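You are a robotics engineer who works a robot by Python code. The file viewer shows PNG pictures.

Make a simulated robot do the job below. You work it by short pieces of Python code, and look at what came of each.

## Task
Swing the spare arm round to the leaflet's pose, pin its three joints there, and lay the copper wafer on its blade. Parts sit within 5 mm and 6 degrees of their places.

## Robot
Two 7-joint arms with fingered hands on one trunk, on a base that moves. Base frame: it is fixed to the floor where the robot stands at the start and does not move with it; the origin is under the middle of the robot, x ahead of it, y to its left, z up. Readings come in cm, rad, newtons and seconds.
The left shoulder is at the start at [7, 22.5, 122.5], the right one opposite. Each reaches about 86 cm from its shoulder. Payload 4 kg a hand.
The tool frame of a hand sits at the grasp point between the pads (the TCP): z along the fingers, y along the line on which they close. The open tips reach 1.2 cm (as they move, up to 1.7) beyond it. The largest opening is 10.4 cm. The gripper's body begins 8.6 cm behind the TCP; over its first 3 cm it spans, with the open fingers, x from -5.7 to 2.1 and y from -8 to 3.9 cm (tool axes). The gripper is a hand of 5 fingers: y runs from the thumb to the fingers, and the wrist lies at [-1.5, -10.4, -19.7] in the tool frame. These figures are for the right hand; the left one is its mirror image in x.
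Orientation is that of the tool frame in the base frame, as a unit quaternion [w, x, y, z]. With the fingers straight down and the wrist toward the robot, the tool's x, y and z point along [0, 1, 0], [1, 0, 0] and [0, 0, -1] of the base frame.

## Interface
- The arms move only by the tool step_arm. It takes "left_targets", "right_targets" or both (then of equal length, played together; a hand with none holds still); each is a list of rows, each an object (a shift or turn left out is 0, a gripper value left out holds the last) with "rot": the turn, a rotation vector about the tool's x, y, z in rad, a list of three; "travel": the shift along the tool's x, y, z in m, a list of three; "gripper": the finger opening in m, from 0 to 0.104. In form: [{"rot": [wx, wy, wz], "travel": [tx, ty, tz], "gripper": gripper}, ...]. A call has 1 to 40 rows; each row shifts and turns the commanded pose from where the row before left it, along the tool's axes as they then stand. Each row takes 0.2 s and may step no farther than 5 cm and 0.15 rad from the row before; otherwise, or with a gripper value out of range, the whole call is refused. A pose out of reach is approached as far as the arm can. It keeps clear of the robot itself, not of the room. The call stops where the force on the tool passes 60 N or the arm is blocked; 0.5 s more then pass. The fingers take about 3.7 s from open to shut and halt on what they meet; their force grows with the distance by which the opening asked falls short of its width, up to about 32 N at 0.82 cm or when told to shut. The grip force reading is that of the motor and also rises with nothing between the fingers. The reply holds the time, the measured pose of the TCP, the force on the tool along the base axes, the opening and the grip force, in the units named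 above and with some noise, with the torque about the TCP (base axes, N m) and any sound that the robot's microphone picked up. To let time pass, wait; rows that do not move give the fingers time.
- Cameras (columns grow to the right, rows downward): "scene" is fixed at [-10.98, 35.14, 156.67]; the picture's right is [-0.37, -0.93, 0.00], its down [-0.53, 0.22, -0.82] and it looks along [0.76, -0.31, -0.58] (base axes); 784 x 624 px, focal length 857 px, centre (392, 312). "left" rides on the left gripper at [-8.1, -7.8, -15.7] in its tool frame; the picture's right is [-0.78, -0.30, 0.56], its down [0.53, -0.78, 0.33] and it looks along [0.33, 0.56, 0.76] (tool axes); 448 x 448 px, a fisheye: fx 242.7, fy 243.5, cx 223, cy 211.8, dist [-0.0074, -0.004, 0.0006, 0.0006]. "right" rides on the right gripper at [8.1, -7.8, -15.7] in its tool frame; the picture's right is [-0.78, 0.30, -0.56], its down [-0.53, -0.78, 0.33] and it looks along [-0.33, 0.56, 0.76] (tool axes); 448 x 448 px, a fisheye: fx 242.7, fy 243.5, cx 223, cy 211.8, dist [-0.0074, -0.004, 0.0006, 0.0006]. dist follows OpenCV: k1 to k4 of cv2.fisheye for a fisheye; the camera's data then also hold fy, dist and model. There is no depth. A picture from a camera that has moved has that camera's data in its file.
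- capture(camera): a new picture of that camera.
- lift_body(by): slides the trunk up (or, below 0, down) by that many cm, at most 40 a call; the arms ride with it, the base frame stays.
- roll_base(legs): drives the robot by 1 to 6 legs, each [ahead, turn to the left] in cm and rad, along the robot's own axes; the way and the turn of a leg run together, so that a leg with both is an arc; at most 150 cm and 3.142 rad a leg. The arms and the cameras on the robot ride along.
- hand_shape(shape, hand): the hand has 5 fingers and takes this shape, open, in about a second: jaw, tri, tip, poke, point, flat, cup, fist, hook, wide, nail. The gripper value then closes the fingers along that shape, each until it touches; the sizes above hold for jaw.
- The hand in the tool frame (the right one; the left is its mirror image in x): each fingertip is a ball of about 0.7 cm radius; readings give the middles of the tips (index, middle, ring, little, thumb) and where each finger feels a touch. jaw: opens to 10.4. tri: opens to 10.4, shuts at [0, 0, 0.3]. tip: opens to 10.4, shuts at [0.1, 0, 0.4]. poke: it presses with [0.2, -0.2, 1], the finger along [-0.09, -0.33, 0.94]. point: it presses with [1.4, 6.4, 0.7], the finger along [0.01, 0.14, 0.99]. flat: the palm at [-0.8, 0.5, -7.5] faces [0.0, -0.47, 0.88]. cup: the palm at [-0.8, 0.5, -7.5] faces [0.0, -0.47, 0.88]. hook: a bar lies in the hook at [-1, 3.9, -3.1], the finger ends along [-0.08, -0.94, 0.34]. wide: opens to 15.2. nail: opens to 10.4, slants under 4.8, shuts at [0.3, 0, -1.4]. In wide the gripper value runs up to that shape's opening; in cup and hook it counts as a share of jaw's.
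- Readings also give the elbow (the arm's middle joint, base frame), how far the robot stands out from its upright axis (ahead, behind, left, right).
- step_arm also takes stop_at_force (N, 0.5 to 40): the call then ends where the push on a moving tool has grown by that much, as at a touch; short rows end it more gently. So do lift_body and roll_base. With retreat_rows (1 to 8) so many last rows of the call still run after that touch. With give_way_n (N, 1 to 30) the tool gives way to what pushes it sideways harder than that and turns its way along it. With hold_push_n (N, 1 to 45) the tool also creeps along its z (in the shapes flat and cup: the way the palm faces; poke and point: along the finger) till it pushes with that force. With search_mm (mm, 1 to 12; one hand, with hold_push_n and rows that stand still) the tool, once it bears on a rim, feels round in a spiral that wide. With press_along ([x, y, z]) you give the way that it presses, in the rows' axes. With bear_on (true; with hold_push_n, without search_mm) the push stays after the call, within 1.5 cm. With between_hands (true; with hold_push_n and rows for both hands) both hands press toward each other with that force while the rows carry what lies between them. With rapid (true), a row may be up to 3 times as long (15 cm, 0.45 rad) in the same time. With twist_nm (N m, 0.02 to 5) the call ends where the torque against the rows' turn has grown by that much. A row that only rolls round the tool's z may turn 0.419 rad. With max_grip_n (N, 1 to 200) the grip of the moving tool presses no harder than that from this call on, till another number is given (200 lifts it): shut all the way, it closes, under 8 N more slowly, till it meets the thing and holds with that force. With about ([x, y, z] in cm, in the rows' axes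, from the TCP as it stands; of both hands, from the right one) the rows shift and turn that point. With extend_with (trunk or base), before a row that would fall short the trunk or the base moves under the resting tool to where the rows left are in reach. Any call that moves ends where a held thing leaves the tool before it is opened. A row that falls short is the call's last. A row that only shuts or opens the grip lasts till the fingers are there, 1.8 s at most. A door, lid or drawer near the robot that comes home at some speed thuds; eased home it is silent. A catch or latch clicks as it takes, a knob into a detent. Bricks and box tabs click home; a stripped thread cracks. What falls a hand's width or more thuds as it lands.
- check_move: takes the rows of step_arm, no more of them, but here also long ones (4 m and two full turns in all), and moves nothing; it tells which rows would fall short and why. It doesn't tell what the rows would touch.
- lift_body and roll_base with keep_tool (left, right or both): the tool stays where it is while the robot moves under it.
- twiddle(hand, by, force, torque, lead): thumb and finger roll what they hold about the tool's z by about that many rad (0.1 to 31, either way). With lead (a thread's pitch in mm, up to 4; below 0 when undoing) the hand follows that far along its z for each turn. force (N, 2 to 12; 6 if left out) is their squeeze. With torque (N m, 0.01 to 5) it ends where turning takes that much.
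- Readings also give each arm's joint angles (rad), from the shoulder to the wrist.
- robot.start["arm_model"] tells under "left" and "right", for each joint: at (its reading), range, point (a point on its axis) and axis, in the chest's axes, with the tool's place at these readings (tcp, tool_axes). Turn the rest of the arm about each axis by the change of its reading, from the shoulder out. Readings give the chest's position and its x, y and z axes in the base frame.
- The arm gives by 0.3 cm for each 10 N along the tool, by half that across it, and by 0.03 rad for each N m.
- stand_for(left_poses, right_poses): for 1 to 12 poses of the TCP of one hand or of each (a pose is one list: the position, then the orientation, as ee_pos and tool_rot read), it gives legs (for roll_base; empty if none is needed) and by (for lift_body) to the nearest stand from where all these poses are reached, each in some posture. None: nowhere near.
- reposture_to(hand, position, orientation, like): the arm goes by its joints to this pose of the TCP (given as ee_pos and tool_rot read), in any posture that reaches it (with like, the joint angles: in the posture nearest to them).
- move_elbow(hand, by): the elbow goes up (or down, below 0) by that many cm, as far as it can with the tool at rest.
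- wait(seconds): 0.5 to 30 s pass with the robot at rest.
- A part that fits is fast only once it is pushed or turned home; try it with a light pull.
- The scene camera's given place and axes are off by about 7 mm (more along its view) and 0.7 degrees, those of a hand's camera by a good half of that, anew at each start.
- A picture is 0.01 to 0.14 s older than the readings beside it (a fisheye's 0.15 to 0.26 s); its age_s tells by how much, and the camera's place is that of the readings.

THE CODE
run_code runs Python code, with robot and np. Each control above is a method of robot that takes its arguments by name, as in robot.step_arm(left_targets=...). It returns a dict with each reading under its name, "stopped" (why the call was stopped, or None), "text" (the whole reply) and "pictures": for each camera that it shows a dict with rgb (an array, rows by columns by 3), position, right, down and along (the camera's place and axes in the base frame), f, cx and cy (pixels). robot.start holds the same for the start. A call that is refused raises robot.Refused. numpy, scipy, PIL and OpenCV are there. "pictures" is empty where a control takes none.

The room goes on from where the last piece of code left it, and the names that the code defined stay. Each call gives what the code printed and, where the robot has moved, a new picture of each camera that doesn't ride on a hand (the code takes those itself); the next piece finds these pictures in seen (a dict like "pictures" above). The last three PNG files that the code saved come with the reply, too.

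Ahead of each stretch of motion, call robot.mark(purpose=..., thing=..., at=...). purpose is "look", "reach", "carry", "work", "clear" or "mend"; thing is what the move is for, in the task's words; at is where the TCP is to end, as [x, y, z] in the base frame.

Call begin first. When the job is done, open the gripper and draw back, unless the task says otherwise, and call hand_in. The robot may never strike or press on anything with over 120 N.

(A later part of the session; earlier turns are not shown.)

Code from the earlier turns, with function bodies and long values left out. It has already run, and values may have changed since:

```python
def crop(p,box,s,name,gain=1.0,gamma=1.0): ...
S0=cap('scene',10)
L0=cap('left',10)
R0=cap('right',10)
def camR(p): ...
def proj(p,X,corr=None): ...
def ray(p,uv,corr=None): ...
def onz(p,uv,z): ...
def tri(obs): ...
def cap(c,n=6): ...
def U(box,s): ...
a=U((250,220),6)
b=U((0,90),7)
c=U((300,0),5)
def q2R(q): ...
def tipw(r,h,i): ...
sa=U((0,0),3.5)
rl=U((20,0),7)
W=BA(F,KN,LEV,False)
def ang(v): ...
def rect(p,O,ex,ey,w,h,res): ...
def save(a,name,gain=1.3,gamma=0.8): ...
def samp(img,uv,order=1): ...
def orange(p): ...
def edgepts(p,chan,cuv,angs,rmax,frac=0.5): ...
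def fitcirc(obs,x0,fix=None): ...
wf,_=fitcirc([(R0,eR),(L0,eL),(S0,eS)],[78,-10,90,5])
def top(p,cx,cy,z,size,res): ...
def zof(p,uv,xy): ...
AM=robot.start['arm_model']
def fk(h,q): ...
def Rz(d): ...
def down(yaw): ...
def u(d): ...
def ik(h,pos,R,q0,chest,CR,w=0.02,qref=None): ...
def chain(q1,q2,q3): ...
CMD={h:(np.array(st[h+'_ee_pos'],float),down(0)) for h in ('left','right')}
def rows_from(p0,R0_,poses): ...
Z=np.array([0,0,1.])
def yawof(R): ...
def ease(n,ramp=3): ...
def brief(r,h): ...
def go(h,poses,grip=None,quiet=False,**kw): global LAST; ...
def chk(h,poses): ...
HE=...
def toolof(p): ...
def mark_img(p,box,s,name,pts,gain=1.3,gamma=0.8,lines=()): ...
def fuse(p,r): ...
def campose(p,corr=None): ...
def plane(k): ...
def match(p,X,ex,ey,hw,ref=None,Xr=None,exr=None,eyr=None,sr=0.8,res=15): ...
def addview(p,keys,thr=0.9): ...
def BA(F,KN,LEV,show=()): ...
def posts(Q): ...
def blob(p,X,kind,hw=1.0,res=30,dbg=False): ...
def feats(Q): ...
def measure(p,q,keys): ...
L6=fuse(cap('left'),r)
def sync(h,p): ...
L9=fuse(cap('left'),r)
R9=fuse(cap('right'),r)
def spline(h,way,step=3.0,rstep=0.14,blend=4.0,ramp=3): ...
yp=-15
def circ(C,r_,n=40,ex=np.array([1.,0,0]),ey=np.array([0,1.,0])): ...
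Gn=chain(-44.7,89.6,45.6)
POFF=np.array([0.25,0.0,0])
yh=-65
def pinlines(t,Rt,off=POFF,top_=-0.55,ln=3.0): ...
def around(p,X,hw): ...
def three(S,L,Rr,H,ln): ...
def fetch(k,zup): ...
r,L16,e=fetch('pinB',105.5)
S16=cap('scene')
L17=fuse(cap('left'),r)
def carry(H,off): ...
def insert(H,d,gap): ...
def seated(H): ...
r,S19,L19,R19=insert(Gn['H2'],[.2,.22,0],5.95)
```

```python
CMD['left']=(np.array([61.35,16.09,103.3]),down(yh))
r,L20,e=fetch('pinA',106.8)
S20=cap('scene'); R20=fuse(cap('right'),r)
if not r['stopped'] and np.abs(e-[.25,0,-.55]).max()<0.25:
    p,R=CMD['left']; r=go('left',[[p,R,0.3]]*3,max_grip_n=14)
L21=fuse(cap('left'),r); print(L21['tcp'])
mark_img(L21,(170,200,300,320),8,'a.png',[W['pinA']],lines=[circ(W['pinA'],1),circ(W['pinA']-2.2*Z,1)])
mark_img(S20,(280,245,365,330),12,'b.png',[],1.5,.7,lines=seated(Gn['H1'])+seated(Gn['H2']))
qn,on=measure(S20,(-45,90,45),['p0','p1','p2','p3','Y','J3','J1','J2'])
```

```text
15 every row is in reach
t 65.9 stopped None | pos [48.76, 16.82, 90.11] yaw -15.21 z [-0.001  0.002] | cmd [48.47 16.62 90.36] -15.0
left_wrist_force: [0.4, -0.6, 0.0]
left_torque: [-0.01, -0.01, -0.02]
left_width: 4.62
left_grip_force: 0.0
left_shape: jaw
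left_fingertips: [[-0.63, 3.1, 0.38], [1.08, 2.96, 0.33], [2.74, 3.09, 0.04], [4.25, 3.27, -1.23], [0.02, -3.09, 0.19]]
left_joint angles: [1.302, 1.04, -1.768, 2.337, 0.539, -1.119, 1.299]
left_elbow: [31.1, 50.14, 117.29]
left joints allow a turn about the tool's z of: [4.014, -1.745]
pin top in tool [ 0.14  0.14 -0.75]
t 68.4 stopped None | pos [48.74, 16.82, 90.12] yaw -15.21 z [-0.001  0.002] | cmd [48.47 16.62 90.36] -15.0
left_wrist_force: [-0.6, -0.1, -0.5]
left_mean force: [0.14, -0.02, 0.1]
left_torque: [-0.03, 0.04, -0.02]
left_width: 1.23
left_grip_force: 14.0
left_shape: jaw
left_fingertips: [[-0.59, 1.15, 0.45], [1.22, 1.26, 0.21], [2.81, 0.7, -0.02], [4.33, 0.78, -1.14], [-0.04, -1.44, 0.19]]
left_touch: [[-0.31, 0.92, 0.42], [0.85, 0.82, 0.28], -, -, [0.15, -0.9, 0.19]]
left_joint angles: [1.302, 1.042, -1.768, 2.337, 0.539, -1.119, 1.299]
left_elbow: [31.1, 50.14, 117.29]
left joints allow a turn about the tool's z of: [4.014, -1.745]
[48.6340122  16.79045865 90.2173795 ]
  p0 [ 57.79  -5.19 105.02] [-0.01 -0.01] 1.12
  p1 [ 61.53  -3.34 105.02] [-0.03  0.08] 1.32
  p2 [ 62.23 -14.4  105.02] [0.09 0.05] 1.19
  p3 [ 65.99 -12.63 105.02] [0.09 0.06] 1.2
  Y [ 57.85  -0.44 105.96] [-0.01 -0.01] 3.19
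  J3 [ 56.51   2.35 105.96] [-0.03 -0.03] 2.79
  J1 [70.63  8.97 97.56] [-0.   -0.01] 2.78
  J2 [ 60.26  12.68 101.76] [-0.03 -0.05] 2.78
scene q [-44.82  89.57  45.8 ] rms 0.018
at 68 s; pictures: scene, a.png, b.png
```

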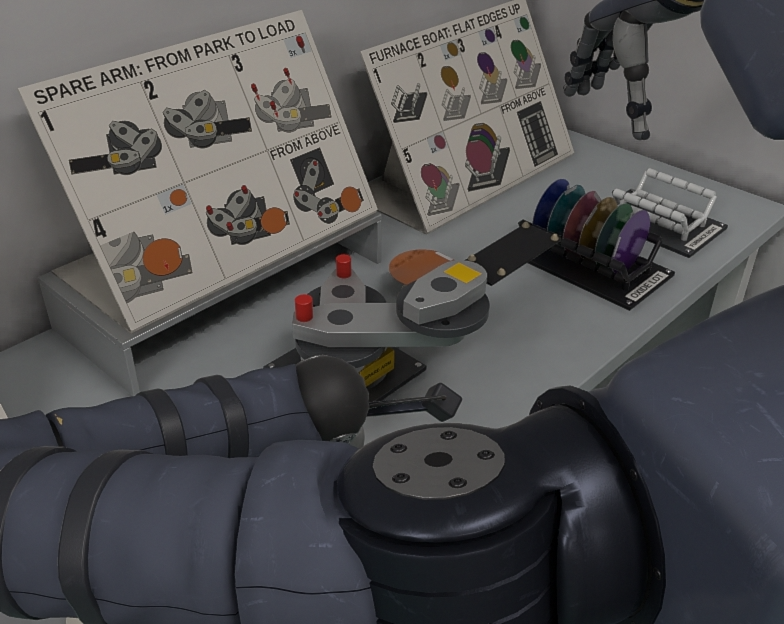

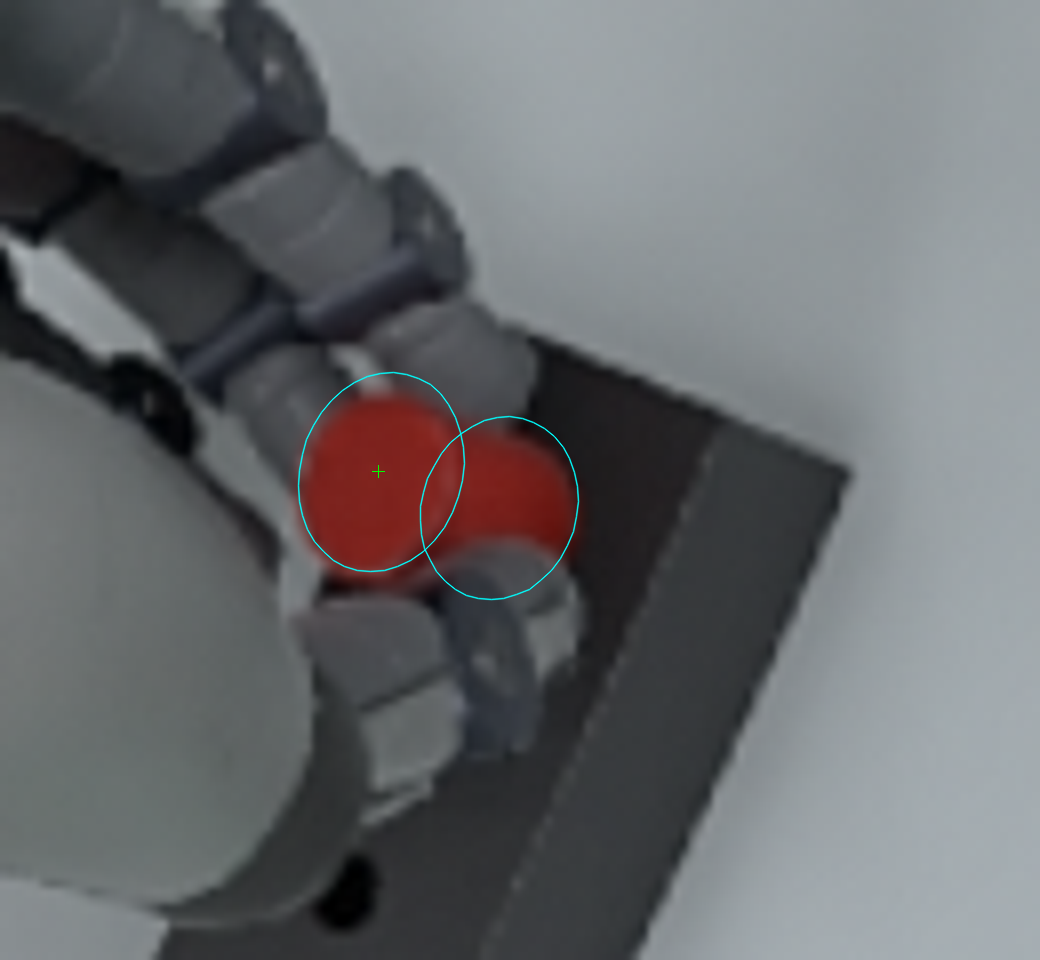

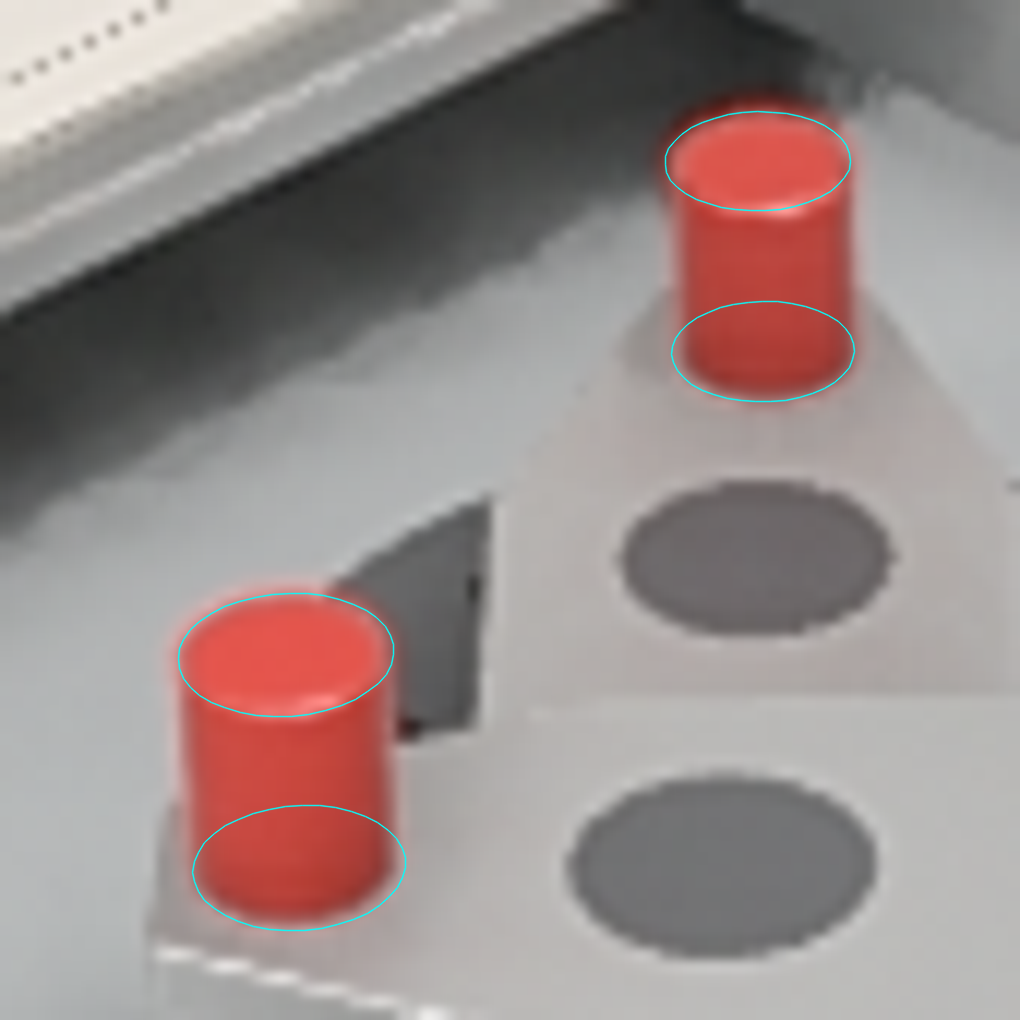

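```python
Gn=chain(-44.78,89.58,45.7)
r,S22,L22,R22=carry(Gn['H3'],np.array([-.3,-.15,0]))
```

```text
17 every row is in reach
t 72.1 stopped None | pos [54.9, 5.82, 111.71] yaw -65.18 z [-0.004 -0.001] | cmd [ 54.55   5.63 111.76] -65.0
left_wrist_force: [0.0, 0.3, -0.6]
left_mean force: [-0.09, 0.02, -0.1]
left_torque: [-0.01, 0.01, 0.01]
left_width: 1.09
left_grip_force: 13.5
left_shape: jaw
left_fingertips: [[-0.46, 1.19, 0.37], [1.18, 1.1, 0.36], [2.81, 0.7, -0.02], [4.33, 0.78, -1.14], [0.06, -1.38, 0.31]]
left_touch: [[-0.19, 0.75, 0.41], [0.96, 0.88, 0.46], -, -, [0.04, -0.92, 0.25]]
left_joint angles: [1.695, 0.745, -1.442, 1.904, 1.705, -1.096, 0.047]
left_elbow: [38.57, 43.41, 125.7]
left joints allow a turn about the tool's z of: [2.793, -3.316]
[ 54.88   5.84 111.77] [0.03 0.06 5.81]
at 72 s; pictures: scene, a.png, b.png, c.png
```

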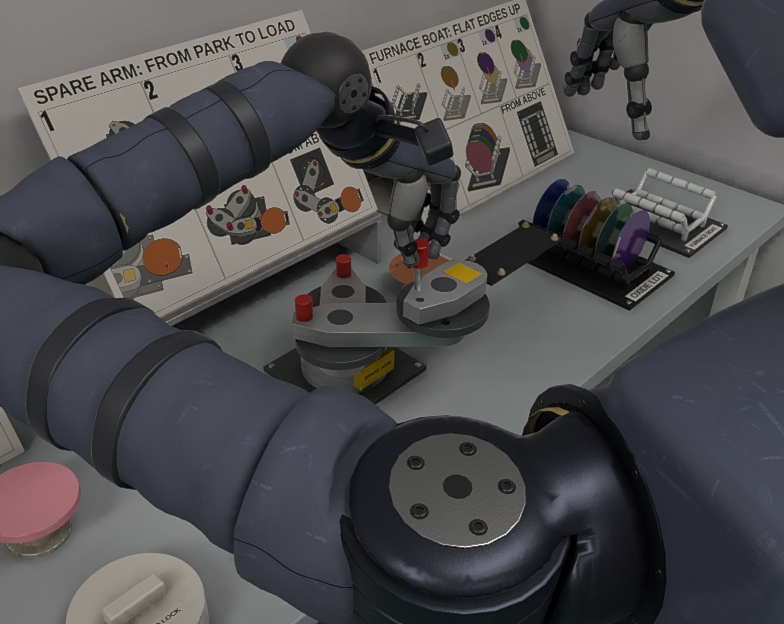

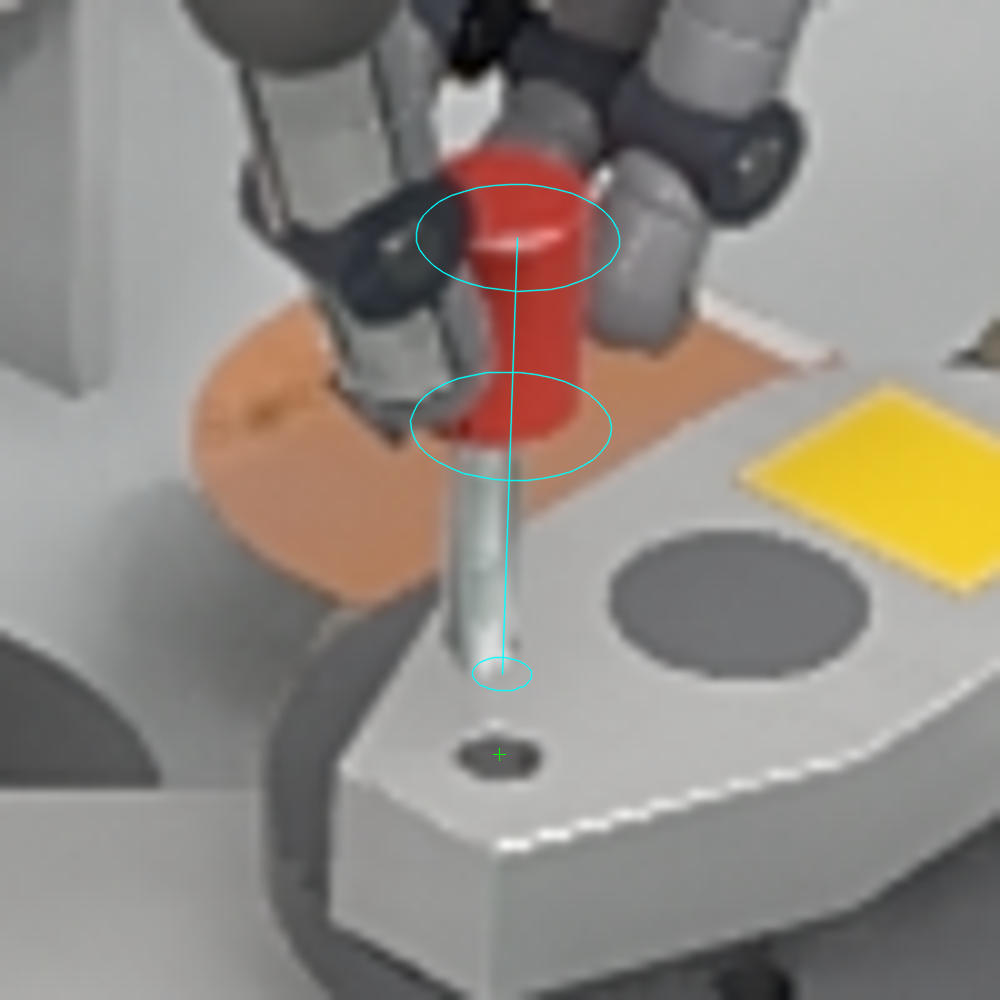

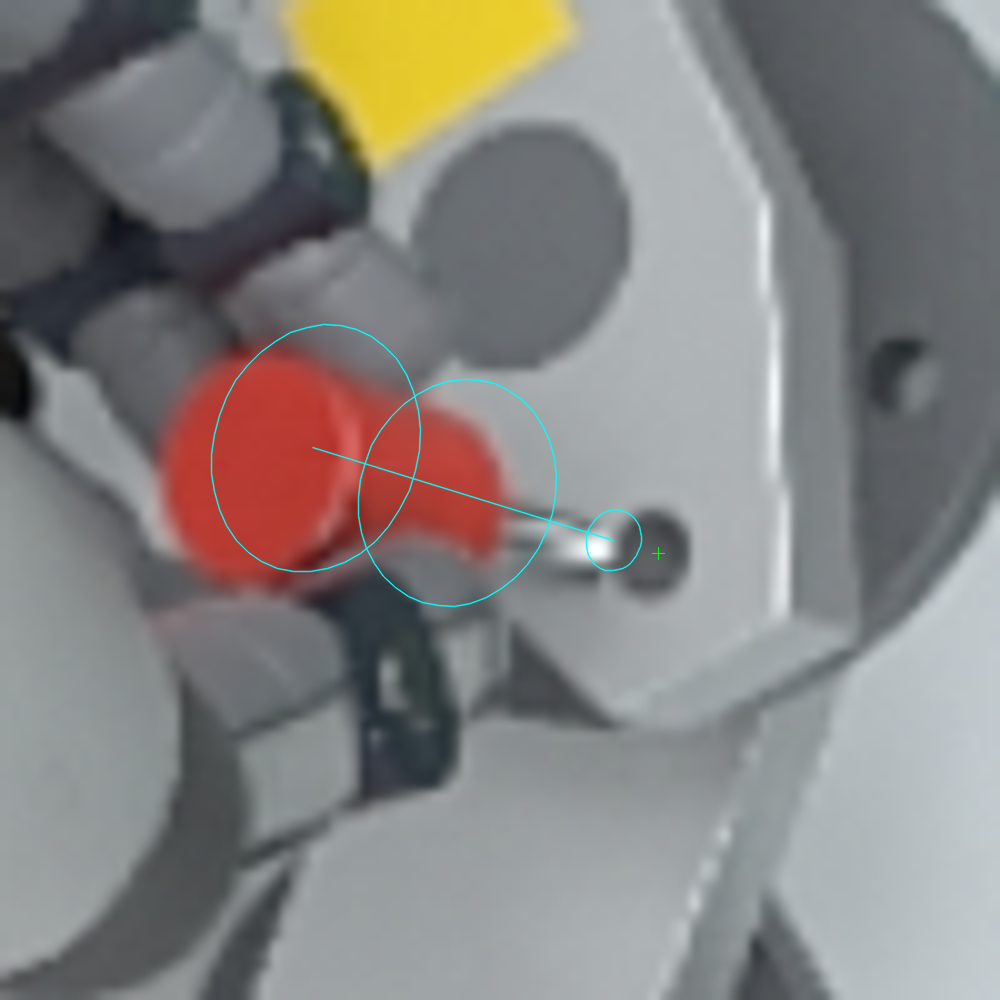

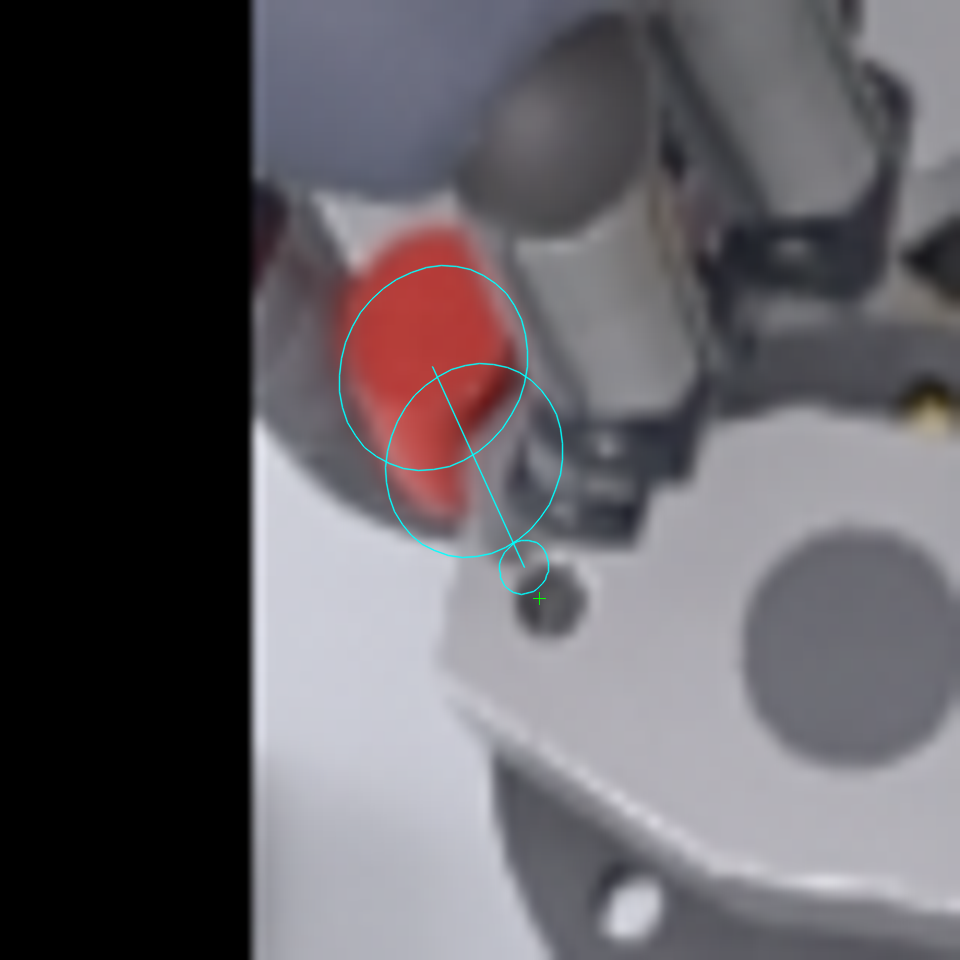

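```python
cx=CMD['left'][0]+[-.13,-.15,0]
r,S23,L23,R23=insert(Gn['H3'],[-.13,-.15,0],6.0)
```

```text
t 75.9 stopped stopped in row 16 (left hand): the force on the tool changed by as much as was asked; the commanded pose now lies on the row's line, as far along as the tool got | pos [54.8, 5.55, 107.45] yaw -65.04 z [ 0.003 -0.003] | cmd [ 54.8    5.55 107.45] -65.04
left_wrist_force: [0.0, 1.5, 2.3]
left_torque: [0.01, 0.01, 0.03]
left_width: 1.11
left_grip_force: 13.7
left_shape: jaw
left_fingertips: [[-0.6, 1.07, 0.47], [1.13, 1.17, 0.42], [2.81, 0.7, -0.02], [4.33, 0.78, -1.14], [0.02, -1.41, 0.24]]
left_touch: [[-0.35, 0.67, 0.41], [0.78, 0.8, 0.43], -, -, [0.13, -0.91, 0.22]]
left_joint angles: [1.614, 0.754, -1.477, 1.944, 1.606, -1.026, 0.068]
left_elbow: [38.58, 43.64, 123.85]
left joints allow a turn about the tool's z of: [2.967, -3.316]
stopped in row 16 (left hand): the force on the tool changed by as much as was asked; the commanded pose now lies on the row's line, as far along as the tool got
[-0.14 -0.29  1.56]
at 76 s; pictures: scene, a.png, b.png, c.png
```

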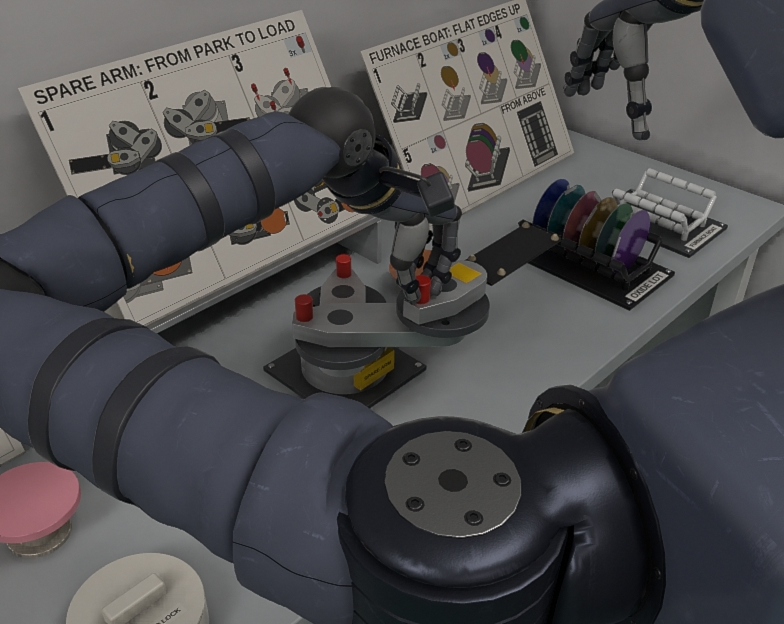

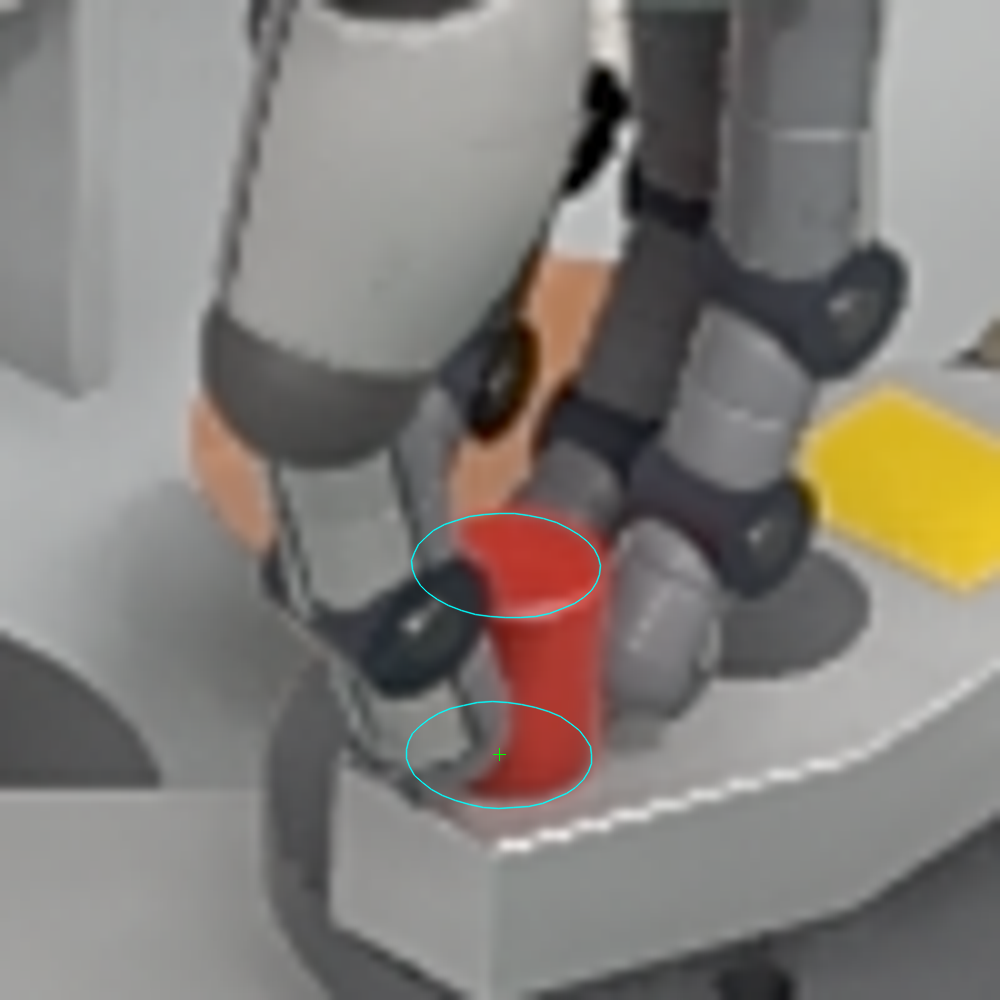

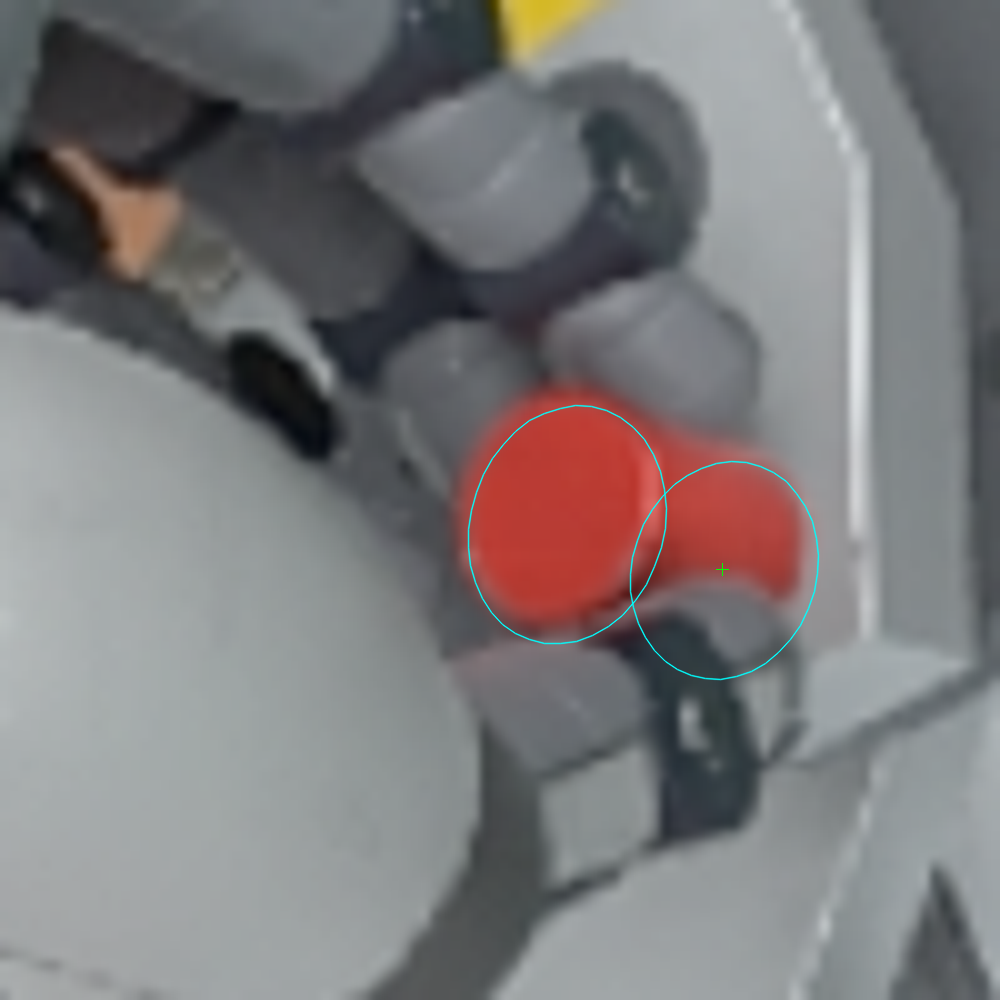

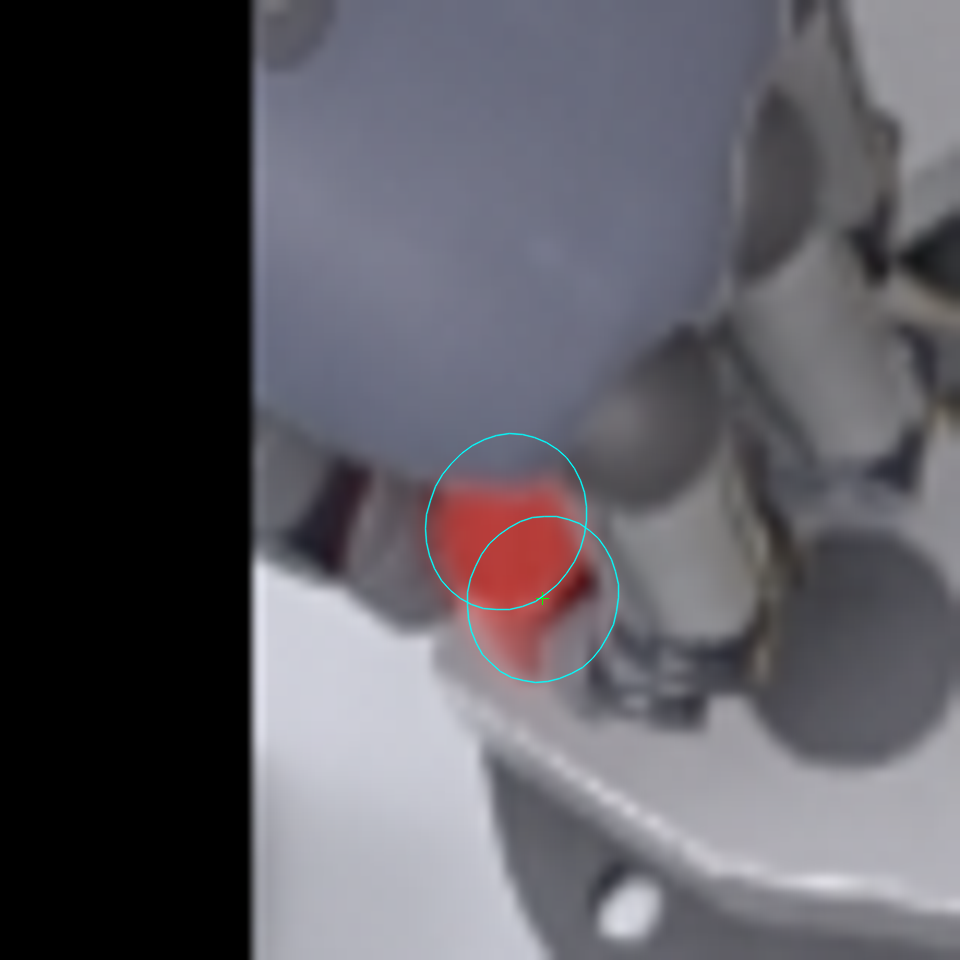

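```python
CMD['left']=(np.r_[cx[:2],107.4],down(yh))
def rim(p,C,angs,r0=5.0,hw=0.9):
    ch=orange(p); out=[]
    for t in angs:
        rr=np.arange(r0-hw,r0+hw,0.02); uv=proj(p,C+rr[:,None]*u(t)); v=samp(ch,uv,3)
        if v[:8].mean()-v[-8:].mean()<30: continue
        i=np.argmax(v<(v[:8].mean()+v[-8:].mean())/2); out.append(uv[i])
    return np.array(out)
A_all=list(range(-35,266,10))
obs=[(R9,rim(R9,wf[:3],A_all)),(L9,rim(L9,wf[:3],A_all)),(S20,rim(S20,wf[:3],range(-35,140,10))),(L6,rim(L6,wf[:3],range(-20,120,10)))]
wf2,e=fitcirc(obs,wf); print(wf2.round(2),e)
for o in obs: print(o[0]['name'],fitcirc([o],wf2,{2:wf2[2]}))
crop(L9,(215,80,290,150),14,'a.png',1.3,.8)
save(np.hstack([top(p,wf2[0],wf2[1],wf2[2],14,40) for p in (R9,L9,S20)]),'b.png')
def bladepts():
    d=u(-64.5);n=u(25.5); return np.array([Gn['J3']+a*d+b*n-1.0*Z for a in np.arange(0,18.5,1.0) for b in(-2.5,0,2.5)])
BP=bladepts()
def segd(a,b,P): t=np.clip((P-a)@(b-a)/((b-a)@(b-a)),0,1); return np.linalg.norm(P-a-t[:,None]*(b-a),axis=1).min()
def stand(d,th):
    return np.array([6.1,0.05,122.45])+(np.array([np.sin(th),1-np.cos(th),0])*d/th),Rz(np.degrees(th))
for d,th in ((8,.01),(4,.3),(8,.3),(4,.45),(8,.45)):
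    chest,CR=stand(d,th)
    for yw in (25,35):
        q=np.array(AM['right']['at']); pp=CR@np.array(AM['right']['tcp'])+chest; yy=np.degrees(th)
        for p_ in (wf2[:3]+22*Z,wf2[:3]):
            for t in (.25,.5,.75,1): q,e,pts=ik('right',pp+(p_-pp)*t,down(yy+(yw-yy)*t),q,chest,CR)
            pp,yy=p_,yw
        cam=pp+down(yw)@HE['right'][0]
        print(d,th,yw,q.round(2),round(e,2),'elbow',pts[3].round(0),'forearm-blade',segd(pts[3],pts[5],BP).round(1),'cam',segd(cam,pts[5],BP).round(1))
```

```text
[83.11 -7.22 89.74  5.  ] 0.02136792599081644
right (array([83.1045794 , -7.22805425, 89.74393076,  4.99605889]), np.float64(0.024003364588725207))
left (array([83.11171642, -7.20523028, 89.74393076,  5.00668901]), np.float64(0.01725998729222919))
scene (array([83.10015789, -7.22721745, 89.74393072,  5.02017582]), np.float64(0.009151889093459875))
left (array([83.11554587, -7.26087875, 89.74393073,  5.01629573]), np.float64(0.008139913743116267))
8 0.01 25 [ 1.12  0.37 -1.18  1.18 -2.25  0.99 -2.79] 0.0 elbow [ 50. -32. 109.] forearm-blade 6.7 cam 8.5
8 0.01 35 [ 1.23  0.41 -1.37  1.13 -1.96  0.85 -3.  ] 0.0 elbow [ 51. -33. 113.] forearm-blade 8.4 cam 8.2
4 0.3 25 [ 1.02  0.77 -1.06  1.33 -2.21  0.97 -2.74] 0.0 elbow [ 51. -33. 110.] forearm-blade 6.9 cam 8.5
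4 0.3 35 [ 1.07  0.79 -1.14  1.27 -2.    0.89 -3.  ] 0.0 elbow [ 51. -33. 111.] forearm-blade 8.3 cam 8.2
8 0.3 25 [ 0.96  0.86 -1.07  1.53 -2.26  0.99 -2.62] 0.0 elbow [ 53. -35. 110.] forearm-blade 7.4 cam 8.5
8 0.3 35 [ 0.94  0.86 -1.02  1.48 -2.11  0.95 -2.9 ] 0.0 elbow [ 53. -35. 110.] forearm-blade 8.6 cam 8.2
4 0.45 25 [ 0.92  1.03 -1.02  1.48 -2.17  0.92 -2.66] 0.0 elbow [ 52. -34. 112.] forearm-blade 7.4 cam 8.5
4 0.45 35 [ 0.89  1.02 -0.97  1.42 -2.01  0.88 -2.95] 0.0 elbow [ 52. -34. 112.] forearm-blade 8.5 cam 8.2
8 0.45 25 [ 0.87  1.13 -1.04  1.65 -2.22  0.91 -2.53] 0.0 elbow [ 54. -36. 113.] forearm-blade 7.8 cam 8.5
8 0.45 35 [ 0.84  1.13 -1.    1.61 -2.05  0.86 -2.82] 0.0 elbow [ 54. -36. 113.] forearm-blade 9.0 cam 8.2
at 76 s; pictures: a.png, b.png
```

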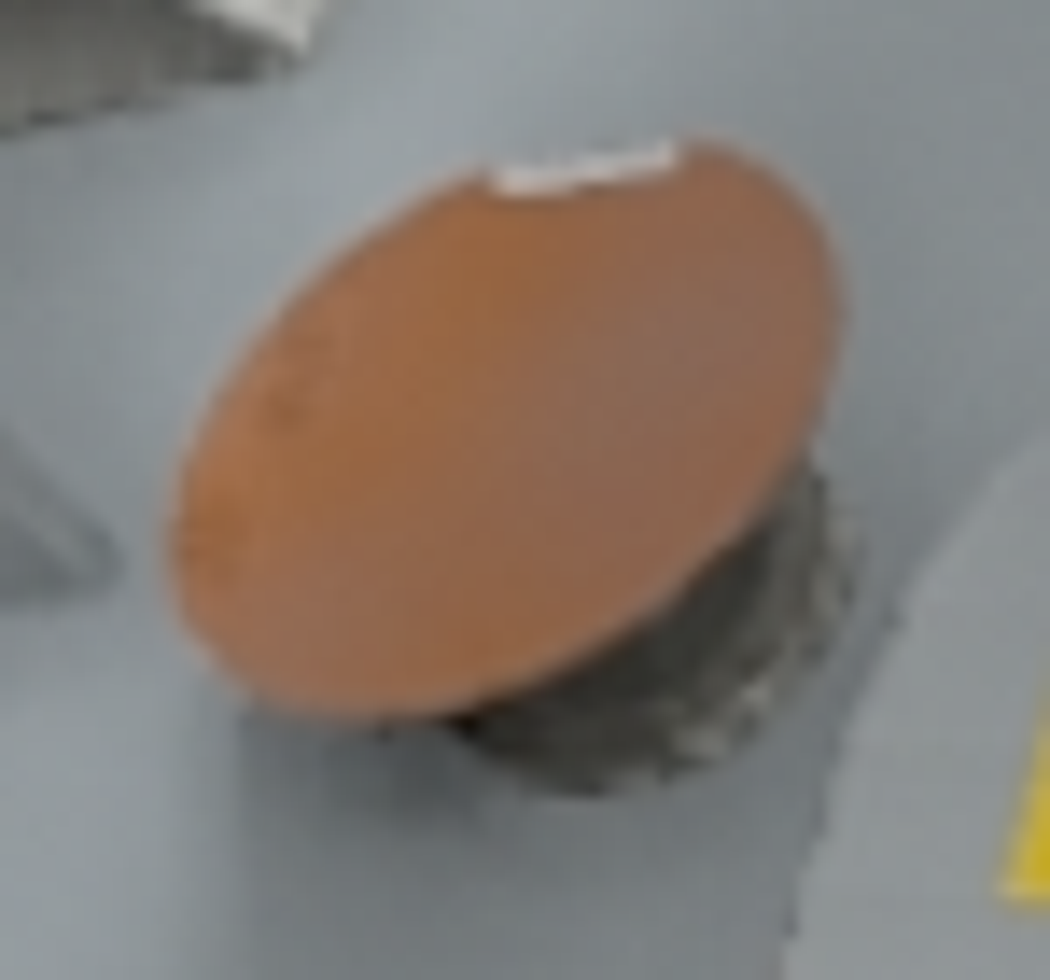

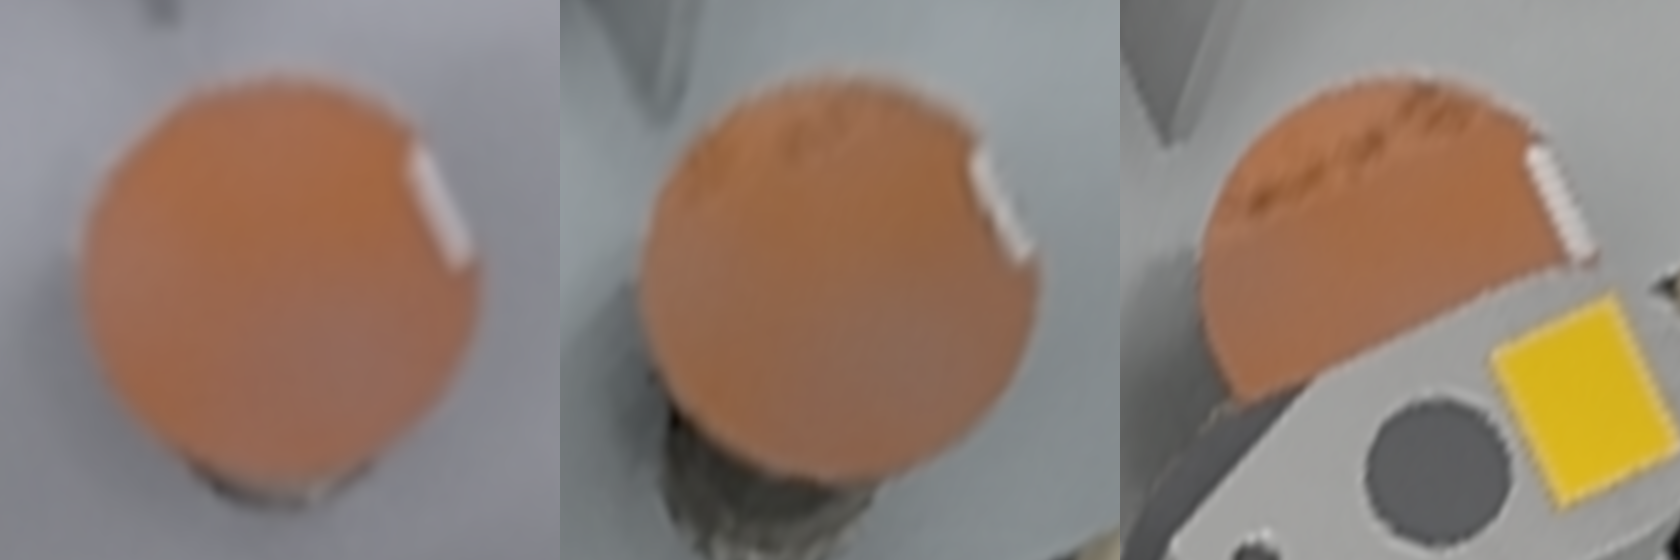

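```python
p,R=CMD['left']; park=np.array([52.,9.,117.])
robot.mark(purpose='clear',thing='pin',at=park.tolist())
r=go('left',[[p,R,4.6]],quiet=True)
r=go('left',spline('left',[(p+4.5*Z,yh,2),(park,yh)],step=2.6,ramp=2.5))
S24=cap('scene')
mark_img(S24,(280,235,500,350),6,'a.png',[],1.5,.7,lines=seated(Gn['H1'])+seated(Gn['H2'])+seated(Gn['H3']))
qn,on=measure(S24,(-45,90,45),['p0','p1','p2','p3','Y','J3'])
R24=fuse(cap('right'),r); measure(R24,(-45,90,45),['p0','p1','p2','p3','Y','J3','J1']);
mark_img(R24,(0,120,200,280),6,'b.png',[],1.2,.8,lines=seated(Gn['H1'])+seated(Gn['H2'])+seated(Gn['H3']))
```

```text
t 79.2 stopped None | pos [52.17, 8.98, 117.02] yaw -65.04 z [ 0.001 -0.006] | cmd [ 52.   9. 117.] -65.0
left_wrist_force: [0.4, 1.2, 0.0]
left_torque: [0.0, -0.02, -0.01]
left_width: 4.59
left_grip_force: 0.0
left_shape: jaw
left_fingertips: [[-0.68, 2.98, 0.46], [1.14, 3.06, 0.42], [2.77, 3.05, 0.02], [4.24, 3.3, -1.27], [0.09, -3.11, 0.4]]
left_joint angles: [1.778, 0.84, -1.358, 1.962, 1.822, -1.201, 0.042]
left_elbow: [36.05, 45.66, 127.73]
left joints allow a turn about the tool's z of: [2.793, -3.491]
  p0 [ 57.78  -5.21 105.02] [-0.02 -0.03] 1.13
  p1 [ 61.54  -3.37 105.02] [-0.01  0.06] 1.31
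  p2 [ 62.22 -14.43 105.02] [0.08 0.02] 1.2
  p3 [ 65.93 -12.59 105.02] [0.03 0.1 ] 1.17
  Y [ 57.84  -0.44 105.96] [-0.01 -0.02] 3.19
  J3 [ 56.51   2.36 105.96] [-0.03 -0.02] 2.78
scene q [-44.86  89.62  45.68] rms 0.02
  p0 [ 57.78  -5.21 105.02] [-0.01 -0.03] 0.86
  p1 [ 61.64  -3.37 105.02] [0.09 0.06] 0.88
  p2 [ 62.28 -14.47 105.02] [ 0.14 -0.02] 0.92
  p3 [ 66.01 -12.68 105.02] [0.11 0.01] 0.94
  Y [ 57.92  -0.48 105.96] [ 0.07 -0.05] 3.19
  J3 [ 56.59   2.33 105.96] [ 0.05 -0.05] 2.77
  J1 [70.69  8.93 97.56] [ 0.06 -0.05] 2.74
right q [-44.89  90.11  45.1 ] rms 0.035
at 79 s; pictures: scene, a.png, b.png
```

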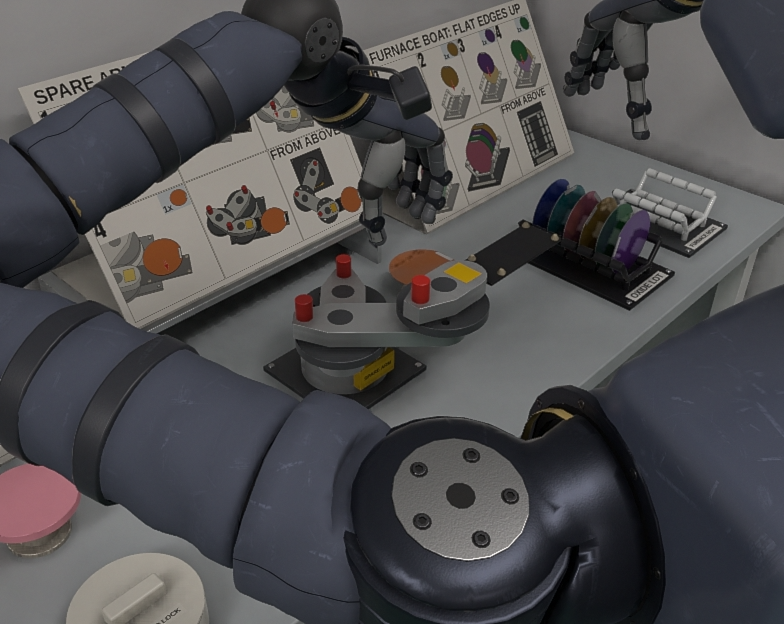

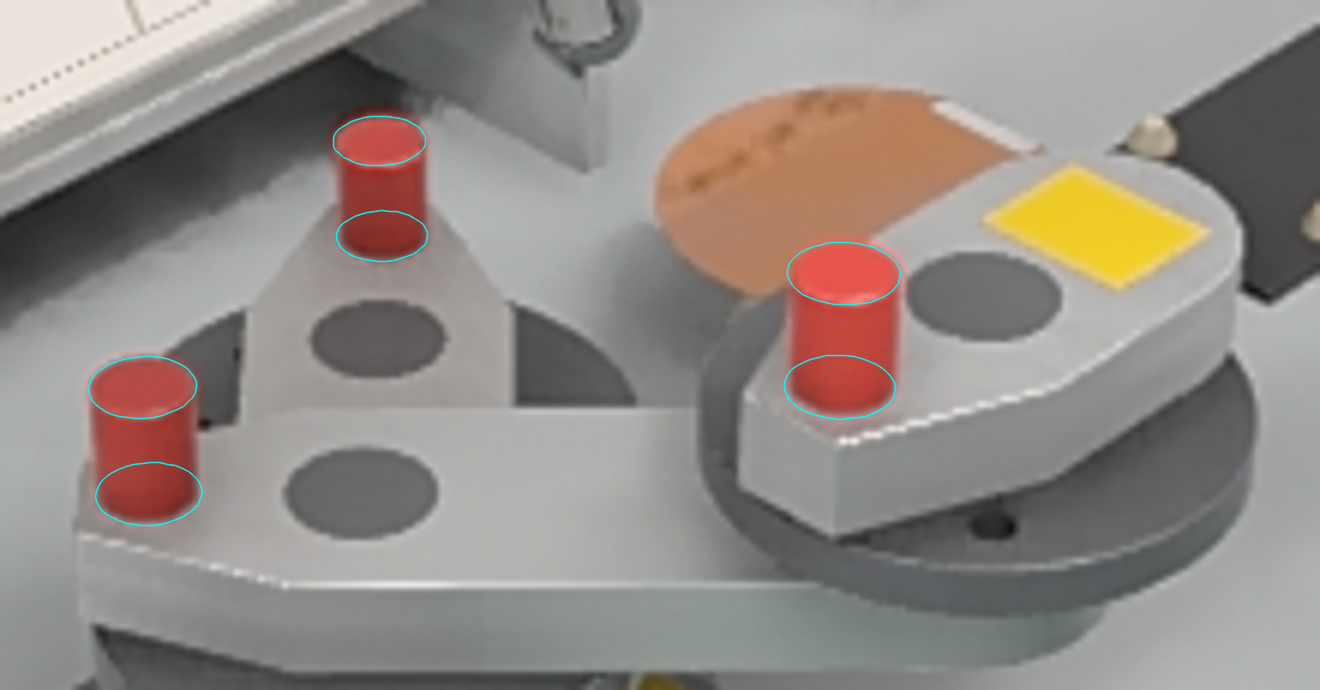

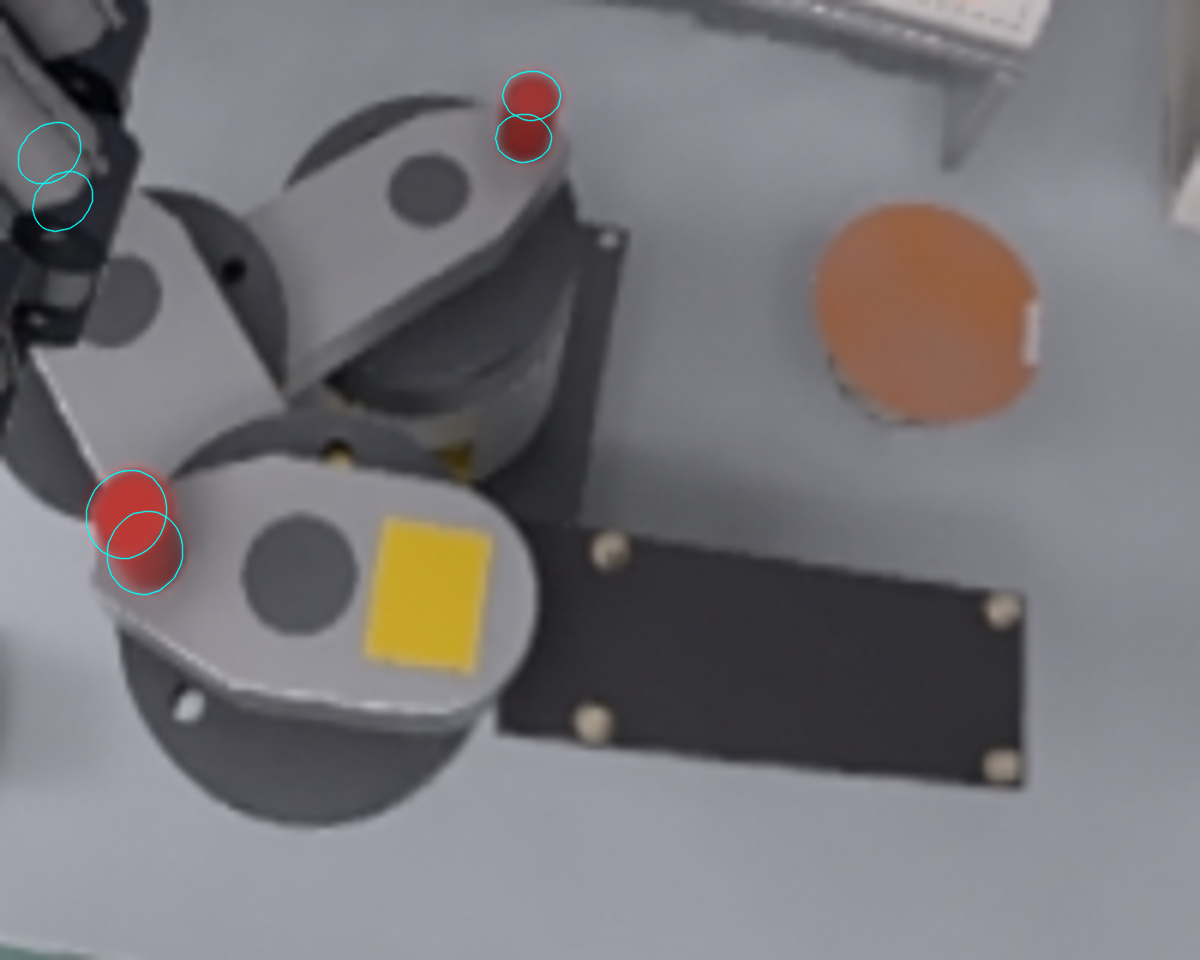

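```python
print('stand corner',tri([(S0,sa(1333,768)),(R0,rl(1125,838))])[0].round(1),'foot',tri([(S0,sa(1324,922)),(R0,rl(1031,948))])[0].round(1))
print('blade corner',tri([(S0,a(500,990)),(L0,c(643,849))]),tri([(S0,a(1074,625)),(R0,b(272,740))]))
YW=35; WOFF=np.array([-0.4,-0.05,0.0])
gw=wf2[:3]-0.05*Z-down(YW)@WOFF
robot.mark(purpose='reach',thing='copper wafer',at=gw.tolist())
r=robot.roll_base(legs=[[7,0.4]]); print(r['stopped'])
r=robot.hand_shape(shape='wide',hand='right'); print(r['text']); st25=r
R25=fuse(cap('right'),r); L25=fuse(cap('left'),r); S25=cap('scene')
CMD['right']=(R25['tcp'].copy(),down(yawof(R25['Rt']))); CMD['left']=(L25['tcp'].copy(),down(yawof(L25['Rt'])))
mark_img(R25,(0,0,448,448),2.5,'a.png',list(Gn.values())+posts(Gn),lines=[circ(wf2[:3],5)])
mark_img(L25,(0,0,448,448),2.5,'b.png',list(Gn.values())+posts(Gn),lines=[circ(wf2[:3],5)])
ps=spline('right',[(gw+26*Z,YW,9),(gw,YW)]); chk('right',ps)
```

```text
stand corner [94.2 -4.7 92.4] foot [93.4 -4.1 85. ]
blade corner (array([ 46.45672272,  17.8893611 , 104.80503538]), [array([-0.3,  0.3]), array([ 0.2, -0.3])]) (array([ 52.12376153,   5.86352426, 104.70480976]), [array([0.2, 0.1]), array([-0. , -0.2])])
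None
time: 82.3
left_ee_pos: [51.88, 27.45, 116.91]
left_tool_rot: [0.002, 0.915, 0.404, -0.001]
left_wrist_force: [0.1, 0.1, 0.1]
left_torque: [0.05, -0.02, 0.02]
left_width: 4.59
left_grip_force: 0.0
left_shape: jaw
left_fingertips: [[-0.68, 2.98, 0.46], [1.14, 3.06, 0.42], [2.77, 3.05, 0.02], [4.24, 3.3, -1.27], [0.09, -3.11, 0.4]]
left_joint angles: [1.777, 0.84, -1.358, 1.96, 1.822, -1.201, 0.04]
left_elbow: [22.51, 55.42, 127.6]
right_ee_pos: [65.38, 7.49, 123.1]
right_tool_rot: [0.0, 0.554, 0.833, 0.0]
right_wrist_force: [0.2, -0.1, -0.1]
right_torque: [-0.02, 0.0, -0.02]
right_width: 15.07
right_grip_force: 0.0
right_shape: wide
right_fingertips: [[0.61, 8.09, -1.27], [-1.13, 8.24, -1.19], [-2.79, 8.19, -1.52], [-4.51, 7.4, -3.46], [0.24, -8.28, -1.34]]
right_joint angles: [1.614, 0.634, -0.929, 1.939, -1.951, 1.955, -2.068]
right_elbow: [60.36, -22.67, 124.64]
trunk travel left (down, up): [-71.8, 22.2]
robot x, y, heading: [12.63, 1.15, 0.399]
stands out: [60.3, 27.0, 52.8, 48.4]
chest position: [12.99, 1.35, 122.31]
chest axes: [[0.9219, 0.3874, -0.0003], [-0.3874, 0.9219, -0.0001], [0.0002, 0.0002, 1.0]]
19 every row is in reach
at 82 s; pictures: scene, a.png, b.png
```

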